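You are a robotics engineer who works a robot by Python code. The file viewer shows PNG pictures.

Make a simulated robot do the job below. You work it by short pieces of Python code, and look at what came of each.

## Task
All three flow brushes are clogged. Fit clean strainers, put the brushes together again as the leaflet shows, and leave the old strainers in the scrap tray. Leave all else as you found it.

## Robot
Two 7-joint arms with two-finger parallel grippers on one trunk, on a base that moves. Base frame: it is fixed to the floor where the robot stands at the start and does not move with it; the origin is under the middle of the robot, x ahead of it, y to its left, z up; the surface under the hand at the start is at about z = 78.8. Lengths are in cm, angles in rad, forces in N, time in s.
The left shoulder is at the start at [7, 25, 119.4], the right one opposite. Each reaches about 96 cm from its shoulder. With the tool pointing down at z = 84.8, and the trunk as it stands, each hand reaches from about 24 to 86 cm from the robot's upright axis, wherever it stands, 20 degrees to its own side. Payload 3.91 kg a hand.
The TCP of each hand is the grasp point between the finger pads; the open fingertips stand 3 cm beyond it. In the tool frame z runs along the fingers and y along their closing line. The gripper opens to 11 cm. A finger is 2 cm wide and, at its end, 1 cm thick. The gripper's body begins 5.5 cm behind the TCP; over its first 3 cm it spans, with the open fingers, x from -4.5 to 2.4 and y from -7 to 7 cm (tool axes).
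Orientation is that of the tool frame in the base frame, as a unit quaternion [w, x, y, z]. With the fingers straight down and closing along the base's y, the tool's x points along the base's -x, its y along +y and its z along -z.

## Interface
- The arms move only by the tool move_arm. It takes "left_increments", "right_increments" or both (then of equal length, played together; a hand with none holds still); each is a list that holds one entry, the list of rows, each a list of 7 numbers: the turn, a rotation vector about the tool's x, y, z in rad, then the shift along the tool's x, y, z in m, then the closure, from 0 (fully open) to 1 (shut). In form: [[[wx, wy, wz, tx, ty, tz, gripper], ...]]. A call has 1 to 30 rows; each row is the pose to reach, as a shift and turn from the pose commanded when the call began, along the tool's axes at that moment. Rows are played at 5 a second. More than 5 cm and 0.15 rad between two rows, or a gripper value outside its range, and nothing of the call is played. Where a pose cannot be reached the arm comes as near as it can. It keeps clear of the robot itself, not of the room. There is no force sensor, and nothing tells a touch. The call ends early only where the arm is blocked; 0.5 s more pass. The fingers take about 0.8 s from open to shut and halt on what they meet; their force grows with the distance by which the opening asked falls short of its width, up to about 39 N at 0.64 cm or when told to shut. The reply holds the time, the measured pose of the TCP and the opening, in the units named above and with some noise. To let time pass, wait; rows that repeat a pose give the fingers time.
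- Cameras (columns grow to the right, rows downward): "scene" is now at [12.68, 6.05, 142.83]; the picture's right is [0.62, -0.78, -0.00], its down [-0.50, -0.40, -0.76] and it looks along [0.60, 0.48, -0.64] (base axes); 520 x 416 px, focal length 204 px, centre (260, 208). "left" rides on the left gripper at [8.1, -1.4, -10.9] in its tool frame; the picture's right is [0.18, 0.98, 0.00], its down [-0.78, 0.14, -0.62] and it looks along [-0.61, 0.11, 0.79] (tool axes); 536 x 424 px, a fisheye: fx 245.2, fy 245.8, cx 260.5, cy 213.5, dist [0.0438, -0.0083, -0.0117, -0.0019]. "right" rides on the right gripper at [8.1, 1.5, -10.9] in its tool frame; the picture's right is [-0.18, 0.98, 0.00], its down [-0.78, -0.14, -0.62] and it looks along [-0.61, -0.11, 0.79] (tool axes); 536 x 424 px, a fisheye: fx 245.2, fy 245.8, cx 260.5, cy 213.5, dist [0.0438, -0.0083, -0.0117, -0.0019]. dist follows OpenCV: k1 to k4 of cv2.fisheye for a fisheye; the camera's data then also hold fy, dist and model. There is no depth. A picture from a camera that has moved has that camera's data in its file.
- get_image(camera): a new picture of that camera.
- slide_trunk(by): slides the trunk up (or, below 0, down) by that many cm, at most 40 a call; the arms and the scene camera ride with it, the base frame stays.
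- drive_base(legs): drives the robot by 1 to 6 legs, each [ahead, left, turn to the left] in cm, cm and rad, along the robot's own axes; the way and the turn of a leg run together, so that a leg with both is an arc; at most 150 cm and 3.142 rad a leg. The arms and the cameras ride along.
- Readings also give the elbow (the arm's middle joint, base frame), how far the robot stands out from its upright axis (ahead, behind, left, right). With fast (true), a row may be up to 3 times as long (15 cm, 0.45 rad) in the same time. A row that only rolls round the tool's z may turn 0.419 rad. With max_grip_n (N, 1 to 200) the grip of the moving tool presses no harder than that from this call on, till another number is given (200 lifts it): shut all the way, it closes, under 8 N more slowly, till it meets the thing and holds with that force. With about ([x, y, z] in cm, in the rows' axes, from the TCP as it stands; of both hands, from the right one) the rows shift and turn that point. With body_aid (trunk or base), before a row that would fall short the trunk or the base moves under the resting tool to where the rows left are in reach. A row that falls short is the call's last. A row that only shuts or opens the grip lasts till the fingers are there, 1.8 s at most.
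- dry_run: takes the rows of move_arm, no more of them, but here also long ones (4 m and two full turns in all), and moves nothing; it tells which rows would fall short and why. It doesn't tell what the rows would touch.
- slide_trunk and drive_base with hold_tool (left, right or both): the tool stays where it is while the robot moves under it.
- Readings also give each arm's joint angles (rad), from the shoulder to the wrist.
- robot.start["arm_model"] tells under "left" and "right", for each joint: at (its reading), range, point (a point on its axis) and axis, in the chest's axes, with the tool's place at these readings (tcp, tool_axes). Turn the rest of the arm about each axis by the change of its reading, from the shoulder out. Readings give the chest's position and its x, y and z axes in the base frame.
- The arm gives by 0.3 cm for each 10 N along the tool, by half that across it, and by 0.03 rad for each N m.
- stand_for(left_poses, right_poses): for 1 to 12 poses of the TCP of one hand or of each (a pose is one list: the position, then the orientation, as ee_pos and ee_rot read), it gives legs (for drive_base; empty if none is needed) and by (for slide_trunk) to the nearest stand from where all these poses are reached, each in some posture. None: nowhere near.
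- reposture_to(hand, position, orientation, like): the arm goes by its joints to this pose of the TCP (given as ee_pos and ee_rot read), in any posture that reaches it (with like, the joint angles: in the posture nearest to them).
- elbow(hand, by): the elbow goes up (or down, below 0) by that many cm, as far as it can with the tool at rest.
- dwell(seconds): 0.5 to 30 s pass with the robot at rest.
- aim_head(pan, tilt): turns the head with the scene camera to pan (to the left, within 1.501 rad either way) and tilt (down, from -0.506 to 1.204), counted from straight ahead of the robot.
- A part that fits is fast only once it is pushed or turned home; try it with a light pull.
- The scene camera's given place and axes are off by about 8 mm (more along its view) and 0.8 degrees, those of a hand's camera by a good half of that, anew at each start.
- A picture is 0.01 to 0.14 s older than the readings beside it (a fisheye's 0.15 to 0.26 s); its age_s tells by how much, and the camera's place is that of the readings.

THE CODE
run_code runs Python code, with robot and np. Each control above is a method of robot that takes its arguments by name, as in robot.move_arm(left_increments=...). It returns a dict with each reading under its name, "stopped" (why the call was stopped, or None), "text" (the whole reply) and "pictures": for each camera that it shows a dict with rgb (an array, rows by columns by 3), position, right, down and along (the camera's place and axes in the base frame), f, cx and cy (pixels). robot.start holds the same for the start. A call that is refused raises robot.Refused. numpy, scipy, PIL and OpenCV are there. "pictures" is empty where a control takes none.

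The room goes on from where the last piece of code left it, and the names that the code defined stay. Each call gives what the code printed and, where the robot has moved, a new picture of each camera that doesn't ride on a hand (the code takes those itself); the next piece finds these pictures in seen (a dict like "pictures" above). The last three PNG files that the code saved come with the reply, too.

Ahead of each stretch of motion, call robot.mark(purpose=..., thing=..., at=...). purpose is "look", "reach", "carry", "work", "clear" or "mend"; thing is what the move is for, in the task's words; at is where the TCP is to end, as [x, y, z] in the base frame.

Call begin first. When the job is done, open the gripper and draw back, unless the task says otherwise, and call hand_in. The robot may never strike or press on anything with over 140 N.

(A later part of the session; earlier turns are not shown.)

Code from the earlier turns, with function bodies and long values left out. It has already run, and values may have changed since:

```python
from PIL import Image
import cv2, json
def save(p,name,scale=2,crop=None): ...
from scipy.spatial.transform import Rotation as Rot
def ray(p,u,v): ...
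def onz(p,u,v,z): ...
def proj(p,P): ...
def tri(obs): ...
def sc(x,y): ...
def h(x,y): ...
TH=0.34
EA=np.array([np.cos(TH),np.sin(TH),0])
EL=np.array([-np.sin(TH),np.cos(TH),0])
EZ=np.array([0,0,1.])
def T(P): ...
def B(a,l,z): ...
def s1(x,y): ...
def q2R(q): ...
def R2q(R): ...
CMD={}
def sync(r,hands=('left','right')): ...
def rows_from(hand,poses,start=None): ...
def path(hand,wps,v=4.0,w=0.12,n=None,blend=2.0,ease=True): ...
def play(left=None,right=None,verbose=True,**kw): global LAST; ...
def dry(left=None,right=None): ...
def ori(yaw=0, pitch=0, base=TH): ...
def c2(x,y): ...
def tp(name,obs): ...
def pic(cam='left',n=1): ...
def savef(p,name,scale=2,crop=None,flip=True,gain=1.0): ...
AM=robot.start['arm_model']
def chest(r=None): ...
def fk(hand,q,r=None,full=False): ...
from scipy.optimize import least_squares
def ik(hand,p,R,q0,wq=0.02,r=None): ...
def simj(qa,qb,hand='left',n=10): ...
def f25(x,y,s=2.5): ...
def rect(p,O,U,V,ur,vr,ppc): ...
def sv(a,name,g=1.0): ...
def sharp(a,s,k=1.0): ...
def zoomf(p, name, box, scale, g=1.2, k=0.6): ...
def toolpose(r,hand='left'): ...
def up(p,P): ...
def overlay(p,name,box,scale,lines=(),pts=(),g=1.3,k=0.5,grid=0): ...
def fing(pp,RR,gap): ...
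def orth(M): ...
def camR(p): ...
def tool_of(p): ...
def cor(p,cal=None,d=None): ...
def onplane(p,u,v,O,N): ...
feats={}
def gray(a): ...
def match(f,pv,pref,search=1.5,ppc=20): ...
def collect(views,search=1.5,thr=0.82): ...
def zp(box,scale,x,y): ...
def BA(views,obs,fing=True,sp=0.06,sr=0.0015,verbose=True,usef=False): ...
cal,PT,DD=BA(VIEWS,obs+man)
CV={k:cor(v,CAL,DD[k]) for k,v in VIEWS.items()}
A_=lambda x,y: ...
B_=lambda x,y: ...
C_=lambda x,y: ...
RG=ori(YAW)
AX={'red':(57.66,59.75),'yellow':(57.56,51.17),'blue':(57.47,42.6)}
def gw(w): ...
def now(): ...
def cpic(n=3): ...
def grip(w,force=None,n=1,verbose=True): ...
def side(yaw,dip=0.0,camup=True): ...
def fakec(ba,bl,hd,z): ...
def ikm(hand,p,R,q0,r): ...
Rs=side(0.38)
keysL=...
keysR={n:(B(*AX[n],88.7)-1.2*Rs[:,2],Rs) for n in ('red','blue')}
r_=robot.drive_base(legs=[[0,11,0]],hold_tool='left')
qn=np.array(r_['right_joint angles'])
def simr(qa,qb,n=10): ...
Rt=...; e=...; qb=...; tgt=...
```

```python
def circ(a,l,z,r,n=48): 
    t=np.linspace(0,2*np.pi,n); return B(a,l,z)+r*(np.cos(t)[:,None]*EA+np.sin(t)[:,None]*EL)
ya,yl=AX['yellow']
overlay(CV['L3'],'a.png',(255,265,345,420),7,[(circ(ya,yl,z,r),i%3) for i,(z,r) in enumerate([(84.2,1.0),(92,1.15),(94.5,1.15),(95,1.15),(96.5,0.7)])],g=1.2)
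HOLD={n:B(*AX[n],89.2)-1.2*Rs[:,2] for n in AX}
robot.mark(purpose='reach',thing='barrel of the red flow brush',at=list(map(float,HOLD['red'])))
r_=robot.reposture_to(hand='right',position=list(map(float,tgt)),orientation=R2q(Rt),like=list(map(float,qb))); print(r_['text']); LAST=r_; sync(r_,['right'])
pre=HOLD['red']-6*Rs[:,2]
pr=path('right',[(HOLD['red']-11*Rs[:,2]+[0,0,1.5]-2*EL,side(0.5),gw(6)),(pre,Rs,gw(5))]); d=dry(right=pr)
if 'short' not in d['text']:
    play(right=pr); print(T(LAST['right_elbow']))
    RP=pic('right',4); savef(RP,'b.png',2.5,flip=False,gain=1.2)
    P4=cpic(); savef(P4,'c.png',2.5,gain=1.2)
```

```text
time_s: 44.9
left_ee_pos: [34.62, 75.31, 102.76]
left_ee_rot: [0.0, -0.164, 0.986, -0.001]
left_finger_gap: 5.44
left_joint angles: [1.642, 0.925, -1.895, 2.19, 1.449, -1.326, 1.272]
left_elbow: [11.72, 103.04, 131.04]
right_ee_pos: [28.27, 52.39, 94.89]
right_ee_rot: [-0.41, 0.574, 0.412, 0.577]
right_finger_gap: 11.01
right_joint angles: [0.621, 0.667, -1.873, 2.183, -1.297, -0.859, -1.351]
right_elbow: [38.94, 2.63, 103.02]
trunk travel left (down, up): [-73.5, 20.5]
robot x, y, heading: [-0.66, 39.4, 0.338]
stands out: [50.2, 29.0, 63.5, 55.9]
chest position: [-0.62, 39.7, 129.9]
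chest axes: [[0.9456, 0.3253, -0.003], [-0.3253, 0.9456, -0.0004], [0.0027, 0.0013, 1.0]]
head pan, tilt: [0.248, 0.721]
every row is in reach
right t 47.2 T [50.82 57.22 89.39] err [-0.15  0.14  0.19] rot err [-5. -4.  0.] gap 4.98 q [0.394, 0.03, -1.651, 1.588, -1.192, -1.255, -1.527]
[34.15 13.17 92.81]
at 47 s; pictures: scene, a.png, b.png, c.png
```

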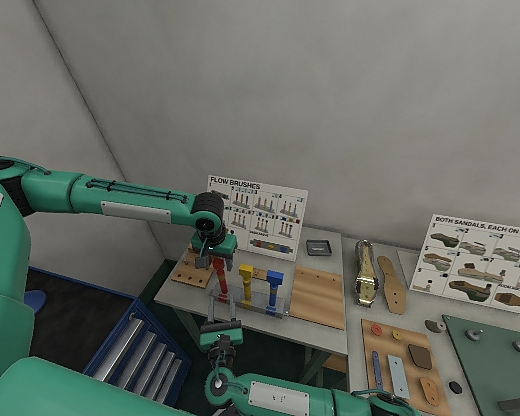

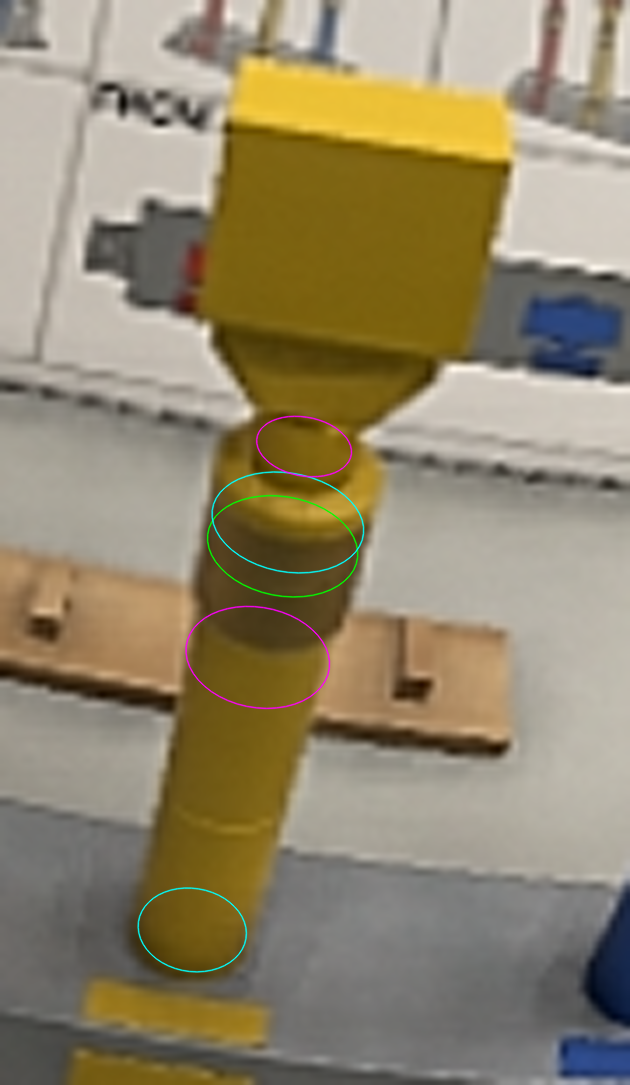

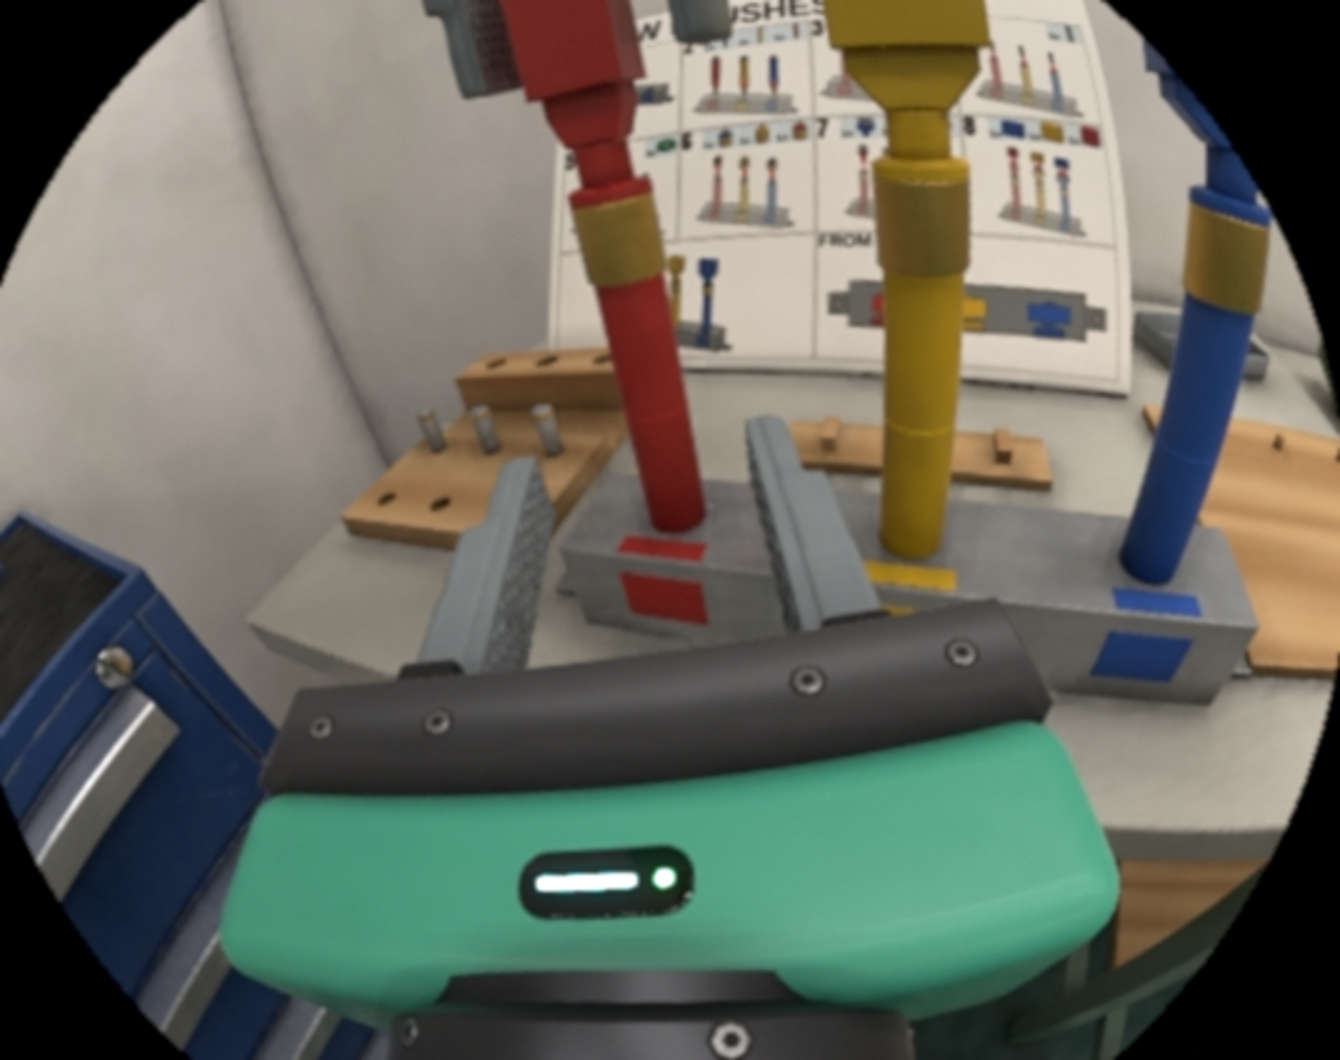

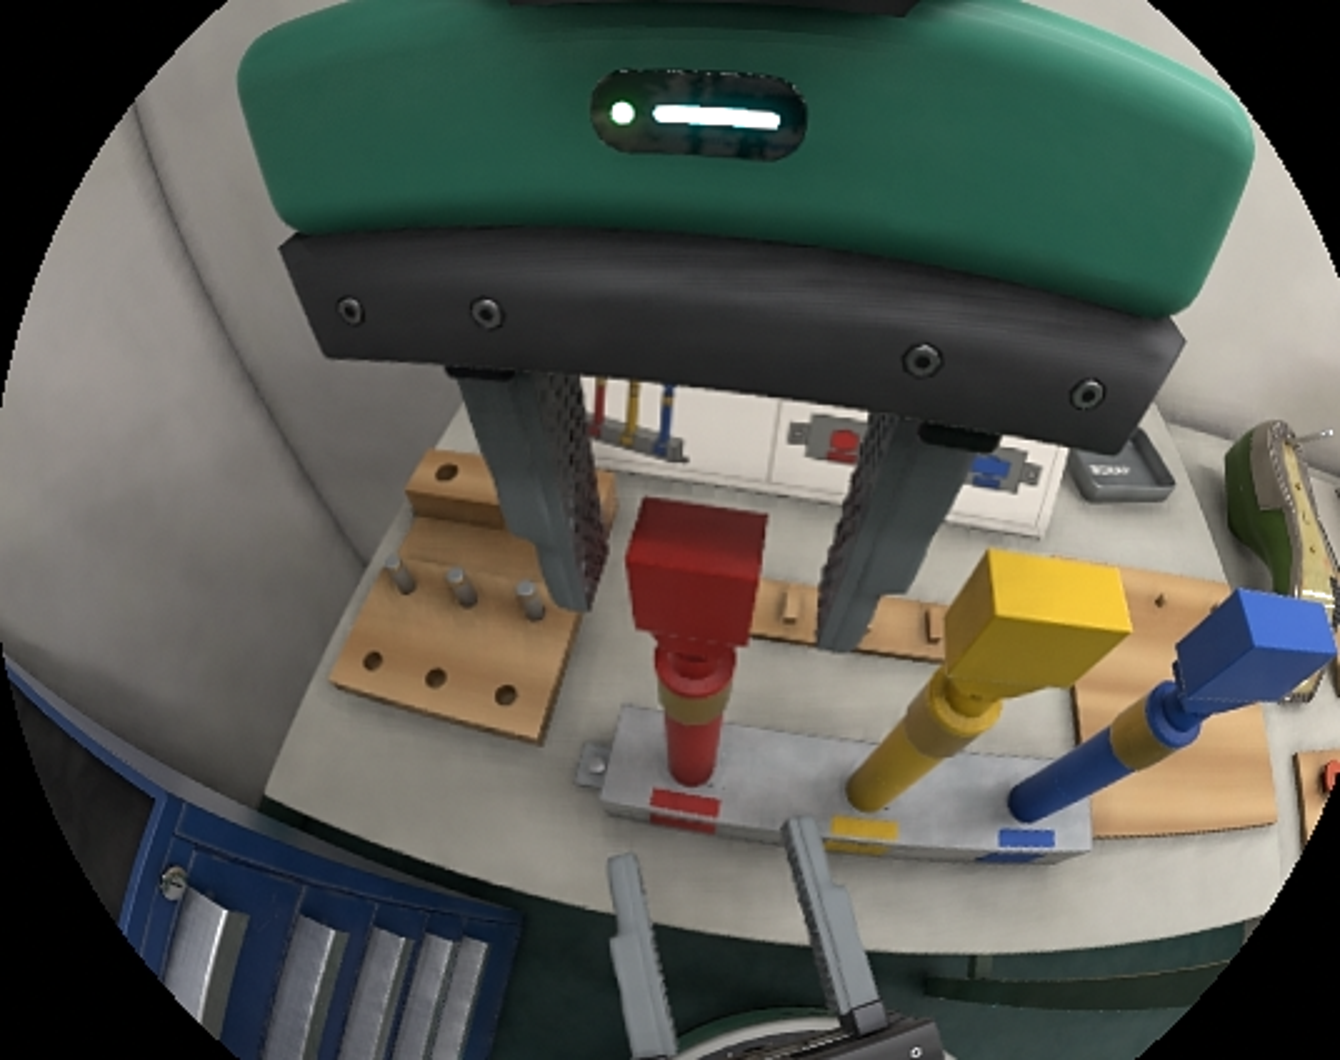

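```python
arr=np.array([now()[0] for _ in range(6)]); print(arr.mean(0),arr.std(0),T(LAST['left_ee_pos']))
sync(LAST,['left'])
a,l=AX['red']
pr=path('right',[(HOLD['red'],Rs,gw(4))],v=2.0); pl=path('left',[(B(a,l,102.7),RG,gw(4.5))],n=len(pr))
d=dry(left=pl,right=pr)
play(left=pl,right=pr)
RP=pic('right',3); savef(RP,'b.png',2.5,flip=False,gain=1.2)
P4=cpic(); zoomf(P4,'c.png',(200,180,400,400),5,1.3)
```

```text
[ 57.68  59.5  102.79] [0. 0. 0.] [ 57.81  59.51 102.75]
every row is in reach
left t 49.2 T [ 57.66  59.72 102.67] err [-0.   -0.03 -0.03] rot err [-0.  2.  0.] gap 4.54 q [1.641, 0.93, -1.897, 2.196, 1.443, -1.328, 1.272]
right t 49.2 T [56.44 59.5  89.32] err [-0.1   0.2   0.12] rot err [-4. -7.  9.] gap 4.08 q [0.466, -0.03, -1.602, 1.466, -1.133, -1.182, -1.478]
at 49 s; pictures: scene, b.png, c.png
```

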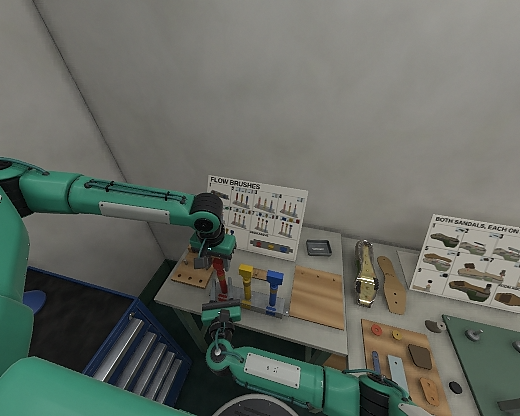

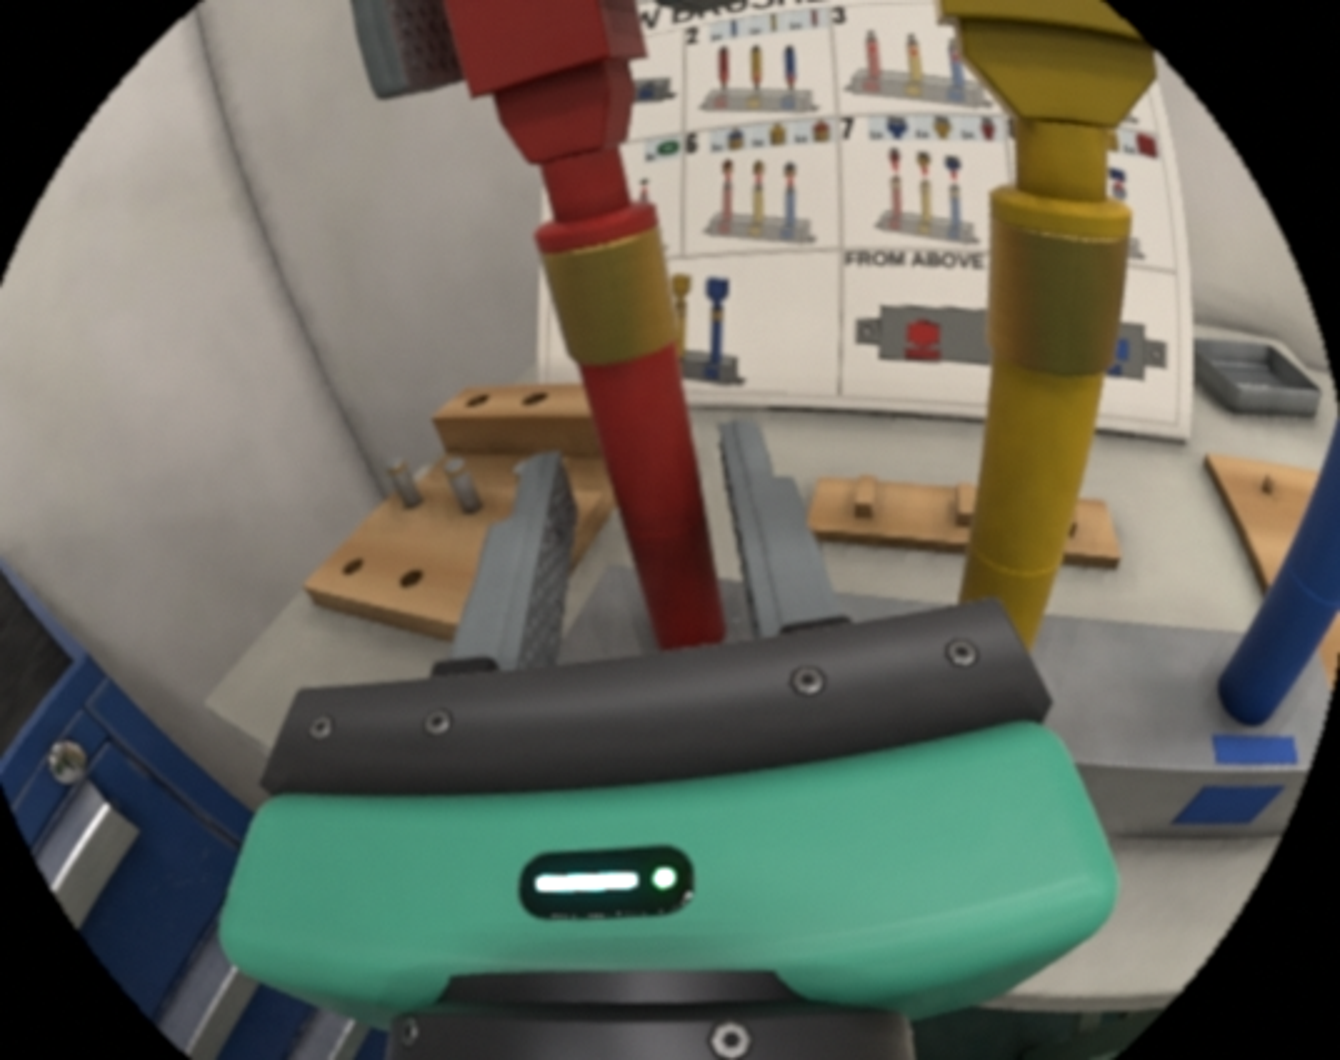

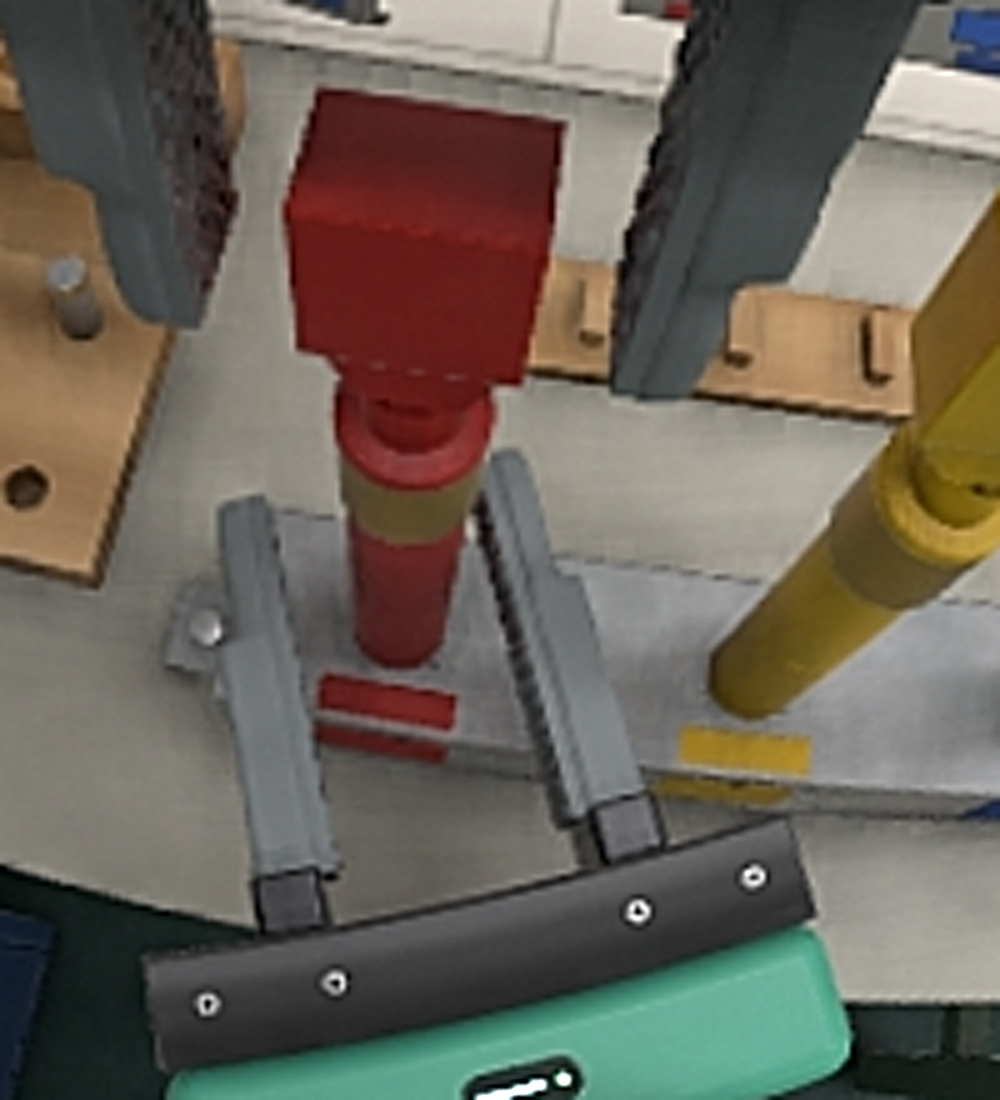

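```python
sync(LAST,['right'])
play(right=[(HOLD['red'],Rs,gw(3.0)),(HOLD['red'],Rs,1.0),(HOLD['red'],Rs,1.0),(HOLD['red'],Rs,1.0)],max_grip_n=200)
grip(0,25); G_cap={'red':toolpose(LAST)}
R_a=pic('right',3)
robot.mark(purpose='work',thing='cap of the red flow brush (pull off)',at=list(map(float,B(a,l,104.2))))
play(left=path('left',[(B(a,l,104.2),RG)],v=0.4,ease=False)); print('right',T(LAST['right_ee_pos']),LAST['right_finger_gap'])
RP=pic('right',3); P4=cpic()
def zoomr(p,name,box,scale,g=1.3,k=1.0):
    a_=np.asarray(p['rgb'],np.float32)[box[1]:box[3],box[0]:box[2]]
    a_=cv2.resize(a_,None,fx=scale,fy=scale,interpolation=cv2.INTER_CUBIC); sv(sharp(a_,scale*1.3,k),name,g)
zoomr(R_a,'a.png',(130,0,350,260),4); zoomr(RP,'b.png',(130,0,350,260),4); zoomf(P4,'c.png',(200,180,400,400),5,1.3)
```

```text
right t 50.4 T [56.43 59.31 89.13] err [-0.12  0.   -0.07] rot err [ 3.  7. -2.] gap 2.05 q [0.469, -0.023, -1.607, 1.466, -1.145, -1.178, -1.473]
left t 51.8 T [ 57.74  59.75 102.77] err [0.08 0.   0.07] rot err [-2.  2. -2.] gap 2.86 q [1.641, 0.93, -1.897, 2.194, 1.442, -1.332, 1.274]
left t 52.9 T [ 57.41  59.63 104.18] err [-0.25 -0.12 -0.02] rot err [-0.  2. -2.] gap 2.86 q [1.66, 0.935, -1.878, 2.204, 1.471, -1.351, 1.271]
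right [56.51 59.33 89.21] 2.04
at 53 s; pictures: scene, a.png, b.png, c.png
```

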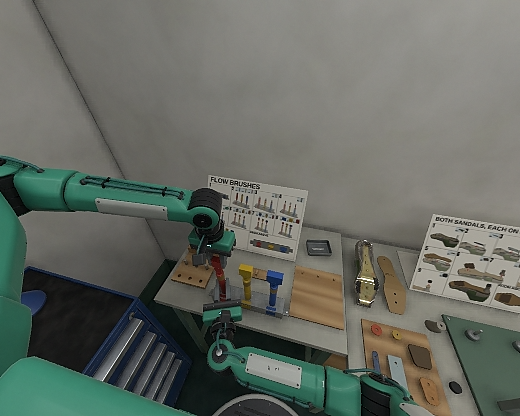

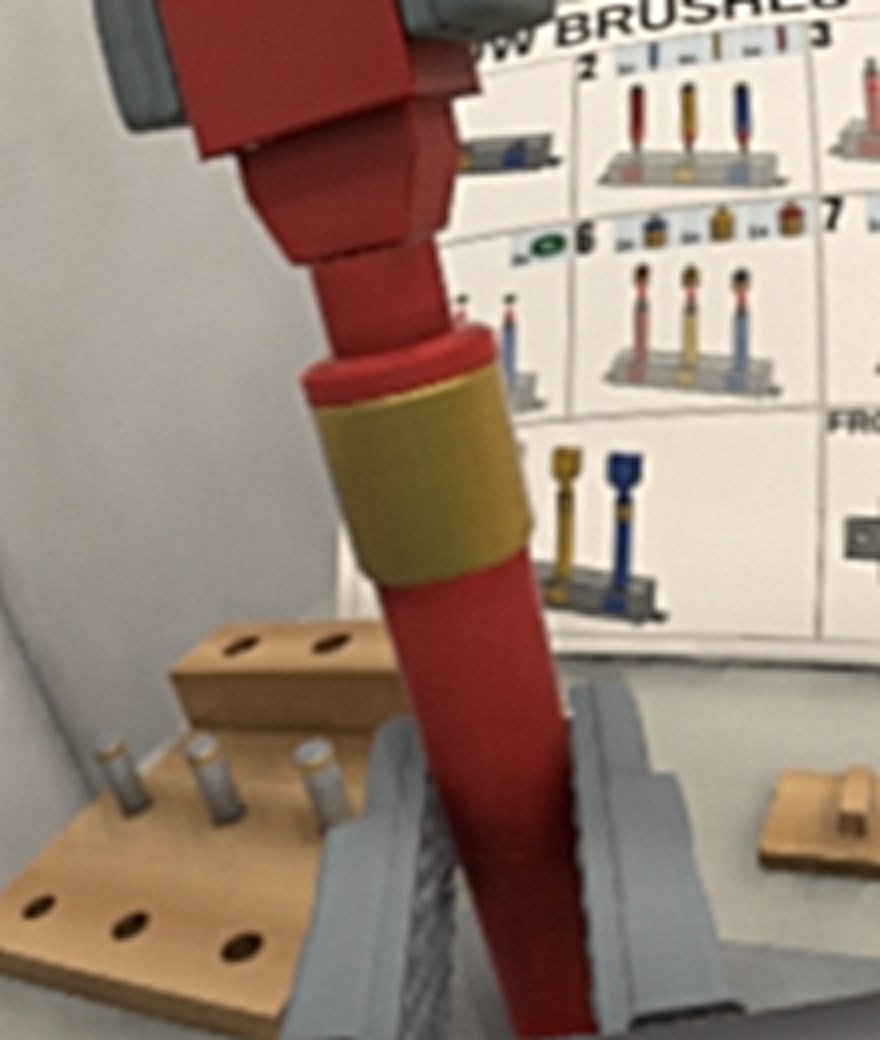

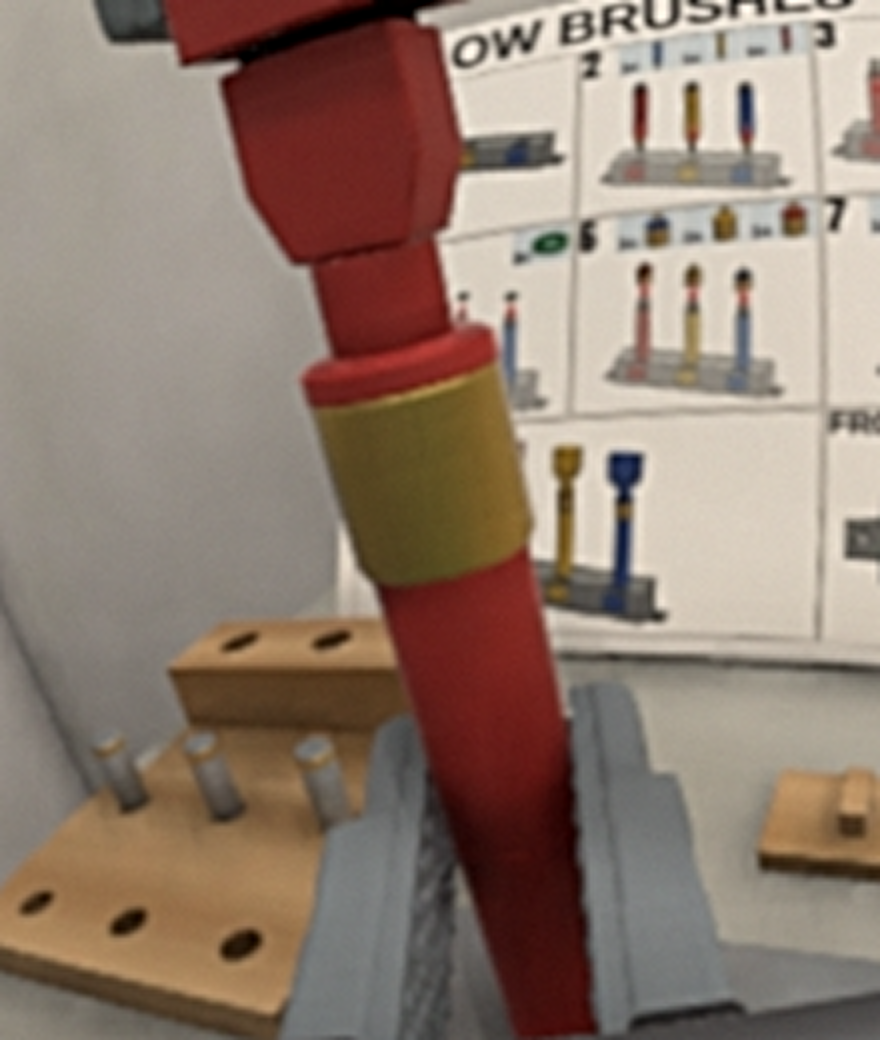

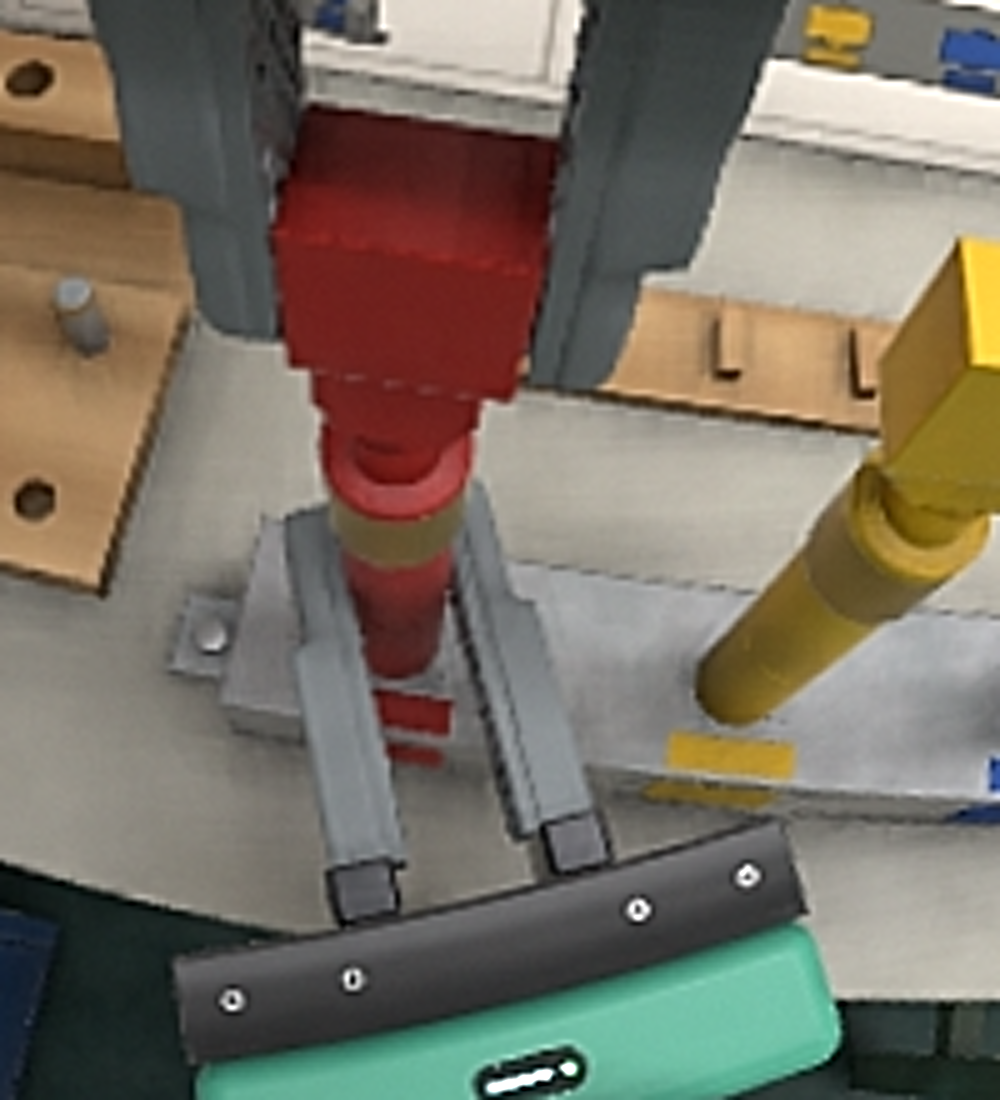

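```python
def rounded(hand,wps,rad=3.0):
    """insert rounded corners into a list of (pos,R,grip[,v]) way points"""
    pts=[CMD[hand][0]]+[np.array(w[0],float) for w in wps]; out=[]
    for i,w in enumerate(wps):
        if i==len(wps)-1: out.append(w); break
        p0,p1,p2=pts[i],pts[i+1],pts[i+2]; d0=np.linalg.norm(p1-p0); d1=np.linalg.norm(p2-p1)
        r=rad[i] if isinstance(rad,(list,tuple)) else rad
        r0=min(r,d0*0.5); r1=min(r,d1*0.5)
        if r0<0.05 or r1<0.05: out.append(w); continue
        A=p1+(p0-p1)/d0*r0; C=p1+(p2-p1)/d1*r1
        for t in (0,0.25,0.5,0.75,1.0): out.append(((1-t)**2*A+2*t*(1-t)*p1+t*t*C,)+tuple(w[1:]))
    return out
LOG=[]
def go(wps,rad=3.0,v=4.0,hand='left',check=True,**kw):
    pl=path(hand,rounded(hand,wps,rad),v=v)
    if check:
        r=robot.dry_run(**{hand+'_increments':[rows_from(hand,pl[::max(1,int(np.ceil(len(pl)/29)))]+[pl[-1]])]})
        if 'every row is in reach' not in r['text']: print(r['text']); raise RuntimeError('not in reach')
    r=play(**{hand:pl},**kw)
    if r['stopped']: raise RuntimeError('stopped')
    LOG.append((hand,T(CMD[hand][0]),T(np.array(r[hand+'_ee_pos'])-CMD[hand][0]))); print('   elbow',T(r[hand+'_elbow']))
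    return r
CAPP={'red':(59,28),'yellow':(63.3,28),'blue':(67.6,28)}
pa,pl_=CAPP['red']
robot.mark(purpose='carry',thing='cap of the red flow brush',at=list(map(float,B(pa,pl_,84.2))))
go([(B(a,l,108.5),RG,None,2.0),(B(58.5,36,108),RG),(B(pa,pl_+0.5,100),RG),(B(pa,pl_,86),RG)],rad=[2,4,4])
P5=cpic(); savef(P5,'a.png',2.5,gain=1.2)
RP=pic('right',3); zoomr(RP,'b.png',(130,0,350,260),4)
```

```text
left t 56.5 T [59.17 27.92 85.92] err [ 0.17 -0.08 -0.08] rot err [-2.  2. -2.] gap 2.86 q [1.342, 0.033, -1.977, 1.541, 1.333, -1.162, 1.606]
   elbow [ 58.34  61.92 120.05]
at 57 s; pictures: scene, a.png, b.png
```

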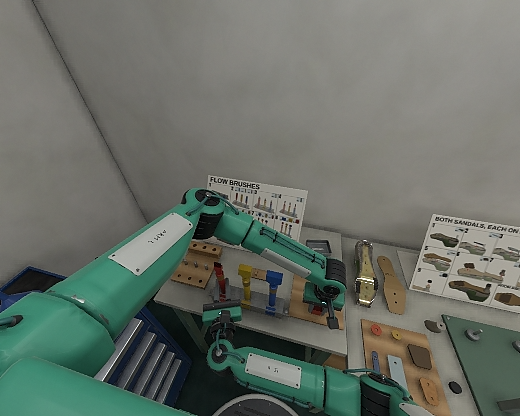

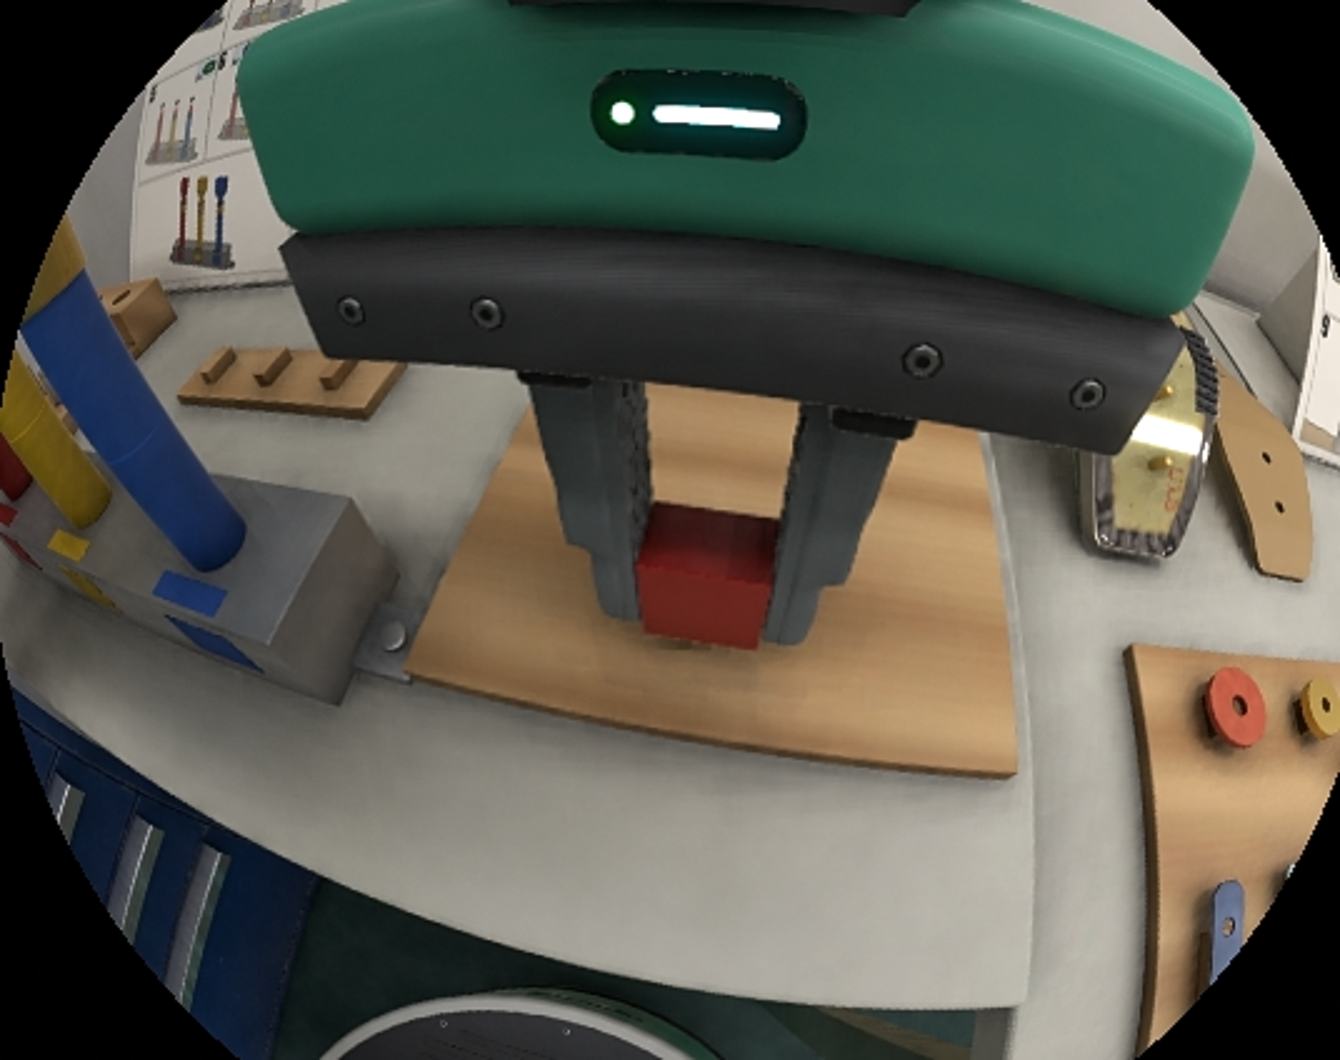

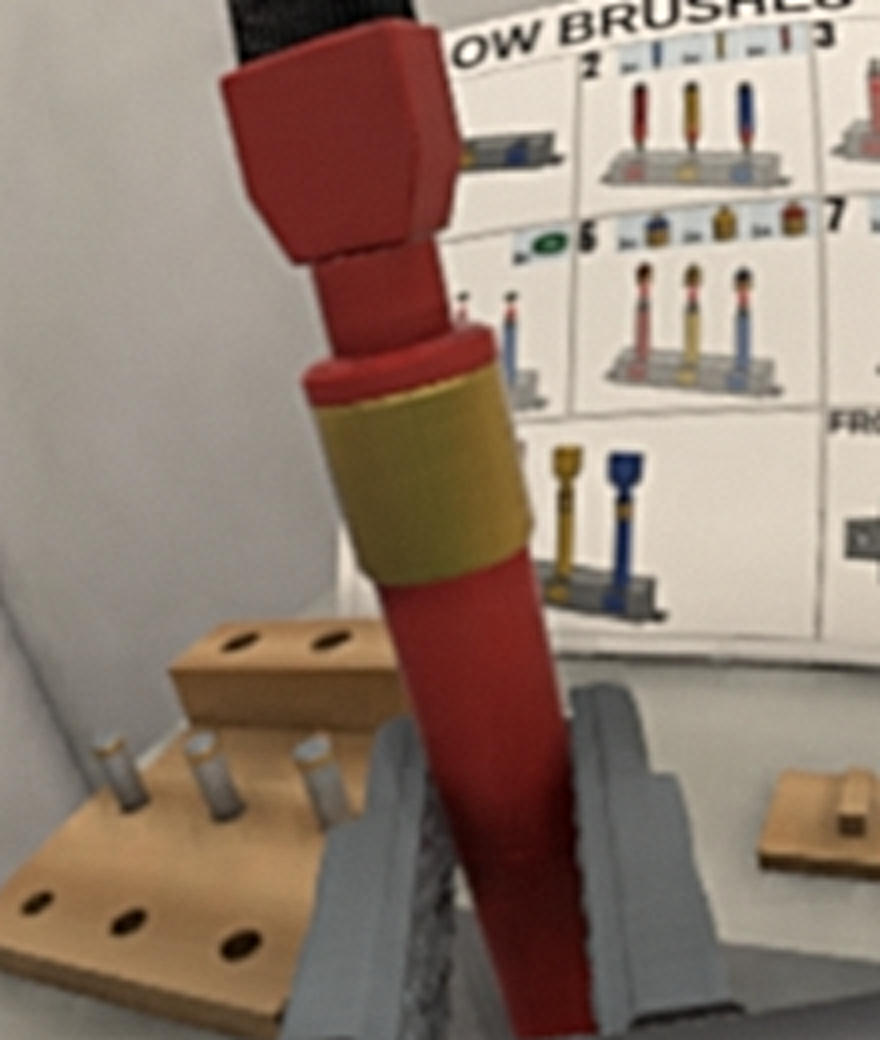

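```python
tp('board FR',[(P5,*f25(1017,772)),(CV['L7'],*zp((300,175),6,1195,972)),(CV['L3'],*zp((235,325),6,1430,503))])
tp('label b',[(P5,*f25(190,592)),(CV['L7'],*zp((300,175),6,606,1005)),(CV['L3'],*zp((235,325),6,673,549))])
def intool(p,uv,axis,val):
    t,R=tool_of(p); o,d=ray(p,*uv); o=R.T@(o-t); d=R.T@d; return o+d*(val-o[axis])/d[axis]
for q in [(644,633),(758,648),(638,555),(772,571)]: print(intool(P5,f25(*q),1,1.45 if q[0]<700 else -1.45),intool(P5,f25(*q),0,0.9))
```

```text
board FR [56.01 18.9  80.86] [0.1  0.1  0.02]
label b [55.59 42.59 83.86] [0.09 0.02 0.1 ]
[1.04 1.45 3.5 ] [0.9  1.5  3.79]
[ 1.08 -1.45  3.26] [ 0.9  -1.46  3.61]
[0.8  1.45 0.39] [0.9  1.42 0.24]
[ 0.34 -1.45  0.92] [ 0.9  -1.41  0.09]
at 57 s; pictures: none, as the robot has not moved
```

```python
go([(B(pa,pl_,84.25),RG)],v=0.8)
Pa=cpic(); grip(4.6); Pb=cpic()
zoomf(Pa,'a.png',(210,170,370,290),6,1.4); zoomf(Pb,'b.png',(210,170,370,290),6,1.4)
robot.mark(purpose='reach',thing='head of the red flow brush',at=list(map(float,B(a,l,101.5))))
go([(B(pa,pl_,90),RG,None,2.5),(B(pa,pl_+0.5,101),RG),(B(58.5,36,108),RG),(B(a,l,108),RG,gw(4.2)),(B(a,l,105.5),RG)],rad=[0,4,4,2])
P6=cpic(); zoomf(P6,'c.png',(210,170,390,330),6,1.5)
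```

```text
left t 57.5 T [58.91 27.85 84.47] err [-0.09 -0.15  0.22] rot err [-0.  2.  3.] gap 2.86 q [1.318, 0.026, -1.986, 1.518, 1.316, -1.147, 1.6]
   elbow [ 58.04  61.52 119.13]
left t 58.1 T [58.92 27.85 84.07] err [-0.08 -0.15 -0.18] rot err [1. 4. 0.] gap 4.58 q [1.312, 0.026, -1.988, 1.513, 1.314, -1.143, 1.597]
left t 61.8 T [ 57.7   59.8  105.27] err [ 0.04  0.05 -0.23] rot err [-0.  2. -2.] gap 4.32 q [1.67, 0.944, -1.868, 2.204, 1.489, -1.363, 1.258]
   elbow [ 44.81  93.65 131.9 ]
at 62 s; pictures: scene, a.png, b.png, c.png
```

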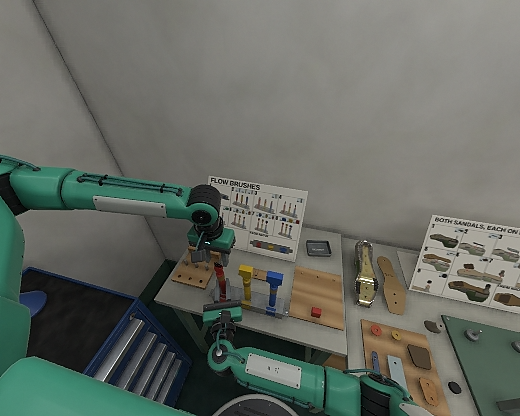

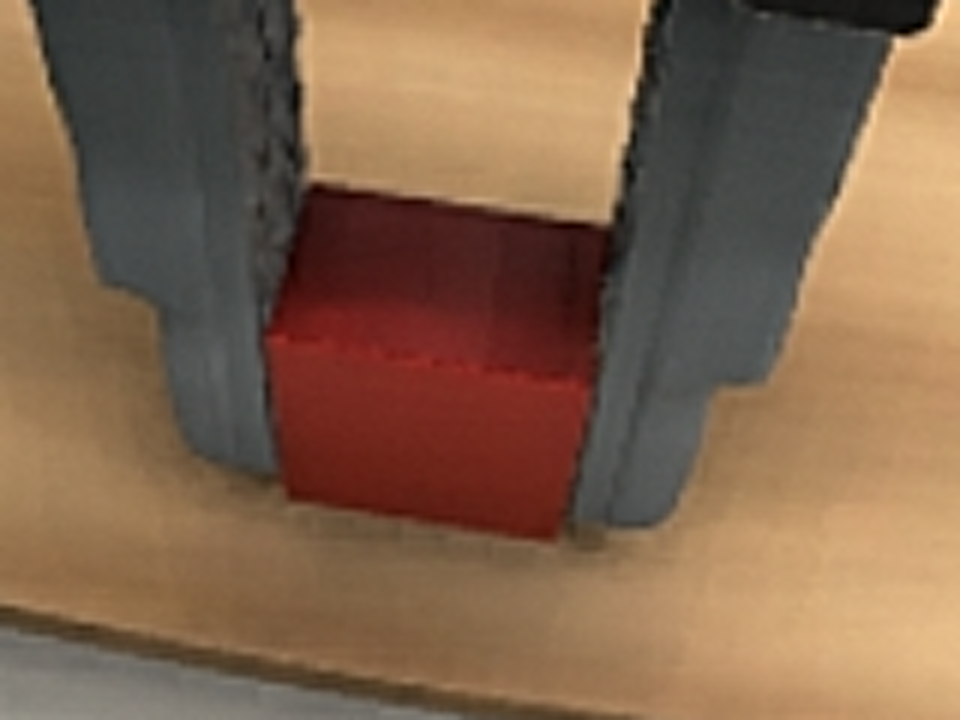

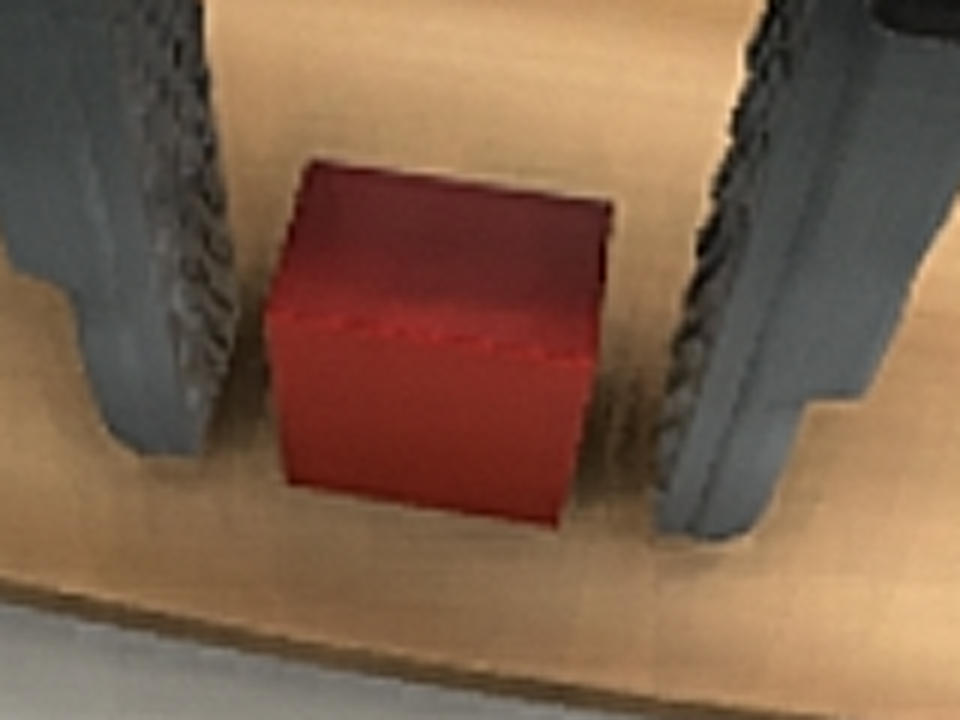

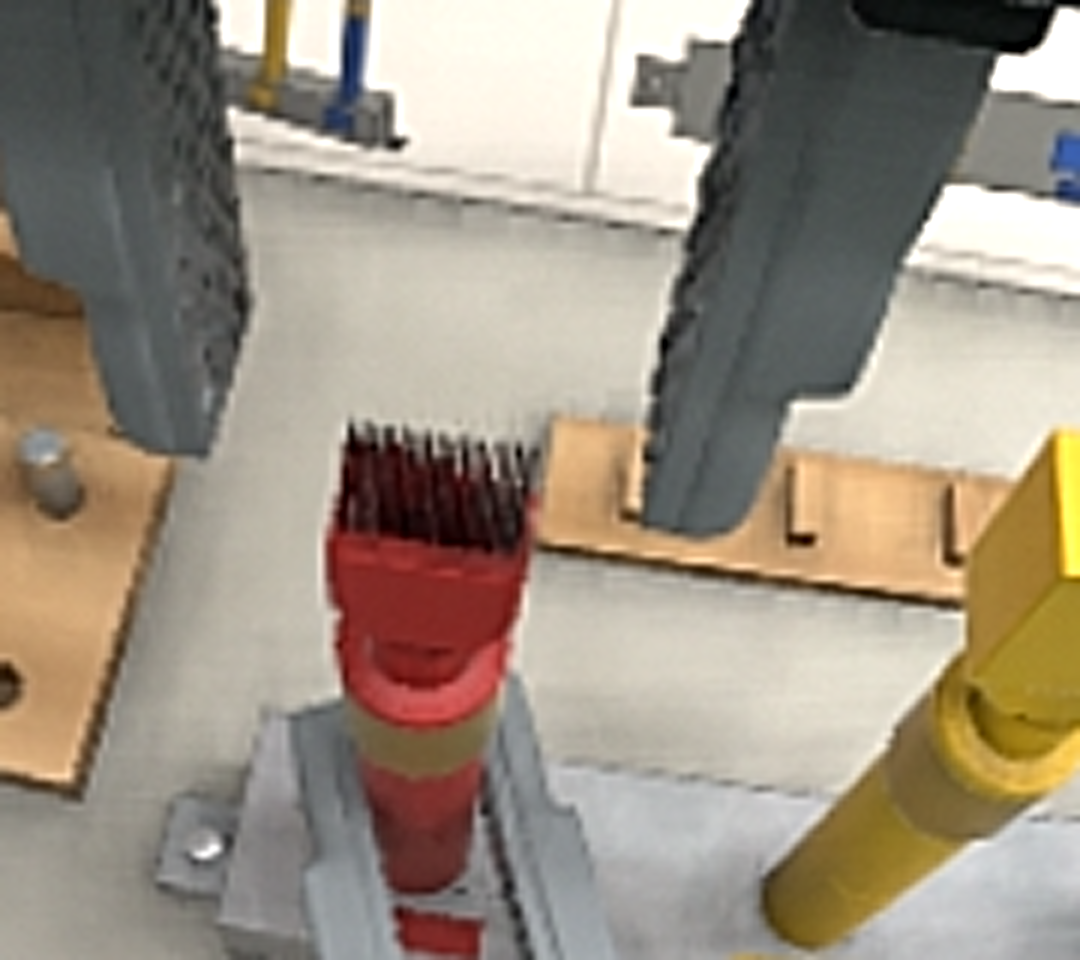

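```python
for n in feats:
    if n in PT: feats[n]['P']=PT[n]
def pnp(p,search=2.0,thr=0.75,verbose=True,prior=(0.8,0.02),iters=2):
    q=dict(p)
    for it in range(iters):
        X=[];uv=[]
        for n,f in feats.items():
            if n not in PT: continue
            u0=proj(q,f['P'])
            if not(8<u0[0]<528 and 8<u0[1]<416): continue
            u,mx=match(f,q,CV[f['ref']],search if it==0 else 0.7)
            if mx>thr: X.append(f['P']); uv.append(u)
        X=np.array(X); uv=np.array(uv)
        if len(X)<3: print('few matches',len(X)); return q
        def mk(x):
            o=dict(p); o['position']=np.array(p['position'])+x[:3]; o['right'],o['down'],o['along']=(Rot.from_rotvec(x[3:]).as_matrix()@camR(p)).T; return o
        s_=least_squares(lambda x: np.r_[((proj(mk(x),X)-uv)/0.25).ravel(),x[:3]/prior[0],x[3:]/prior[1]],np.zeros(6),loss='soft_l1')
        q=mk(s_.x)
    if verbose: print('pnp',len(X),'rms %.2f'%np.sqrt(((proj(q,X)-uv)**2).mean()),T(s_.x[:3]),s_.x[3:]*1000)
    return q
RPc=pnp(pic('right',4))
def overr(p,name,box,scale,lines=(),g=1.3,k=1.0):
    a_=np.asarray(p['rgb'],np.float32)[box[1]:box[3],box[0]:box[2]]
    a_=cv2.resize(a_,None,fx=scale,fy=scale,interpolation=cv2.INTER_CUBIC)
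    a_=np.ascontiguousarray(np.clip(sharp(a_,scale*1.3,k)*g,0,255).astype(np.uint8)); cols=[(0,255,255),(255,0,255),(0,255,0),(255,255,255),(255,128,0)]
    for L in lines:
        c=cols[0]
        if isinstance(L,tuple): L,c=L[0],cols[L[1]]
        cv2.polylines(a_,[np.round(((proj(p,np.asarray(L,float))-np.array(box[:2])+0.5)*scale-0.5)*16).astype(np.int32)],False,c,1,cv2.LINE_AA,4)
    Image.fromarray(a_).save(name)
def elev(p,al,name=None,zr=(91,102),w=3.0,ppc=80,g=1.3,ret=False):
    """view rectified onto the upright plane through the axis, facing the camera; grid of 1 cm"""
    c=B(al[0],al[1],0); n=c-np.array(p['position']); n[2]=0; n/=np.linalg.norm(n); Uu=np.cross(n,EZ)
    im=rect(p,c+EZ*zr[1],Uu,-EZ,(-w,w),(0,zr[1]-zr[0]),ppc); im=np.ascontiguousarray(np.clip(sharp(im,5,0.8)*g,0,255).astype(np.uint8))
    for z in np.arange(np.ceil(zr[0]),zr[1]):
        y=int(round((zr[1]-z)*ppc)); cv2.line(im,(0,y),(18,y),(0,255,255),1); cv2.line(im,(im.shape[1]-18,y),(im.shape[1],y),(0,255,255),1); cv2.putText(im,'%d'%z,(20,y+4),0,0.45,(0,255,255),1)
        for u in (-1,0,1): cv2.drawMarker(im,(int(round((w+u)*ppc)),y),(0,255,255),cv2.MARKER_CROSS,6,1)
    if name: Image.fromarray(im).save(name)
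    return im
def plan(p,c,w=2.5,ppc=80,g=1.3,rs=()):
    im=rect(p,B(c[0]+w,c[1]+w,c[2]),-EL,-EA,(0,2*w),(0,2*w),ppc); im=np.ascontiguousarray(np.clip(sharp(im,5,0.6)*g,0,255).astype(np.uint8))
    m=int(round(w*ppc)); cv2.drawMarker(im,(m,m),(0,255,255),cv2.MARKER_CROSS,10,1)
    for r in rs: cv2.circle(im,(m*16,m*16),int(r*ppc*16),(0,255,255),1,cv2.LINE_AA,4)
    return im
def hcat(ims,name):
    H=max(i.shape[0] for i in ims); Image.fromarray(np.hstack([np.pad(i,((0,H-i.shape[0]),(0,4),(0,0))) for i in ims])).save(name)
hcat([elev(RPc,AX['red']),elev(RPc,AX['yellow'])],'a.png')
hcat([plan(CV['L6'],T(PT['b3']),rs=[0.75]),plan(CV['L6'],T(PT['f3']),rs=[0.55]),plan(CV['L6'],(73.28,33.5,80.9),rs=[0.3])],'b.png')
```

```text
pnp 21 rms 0.19 [-0.34 -0.63  0.58] [ 3.93 15.83 -5.93]
at 62 s; pictures: a.png, b.png
```

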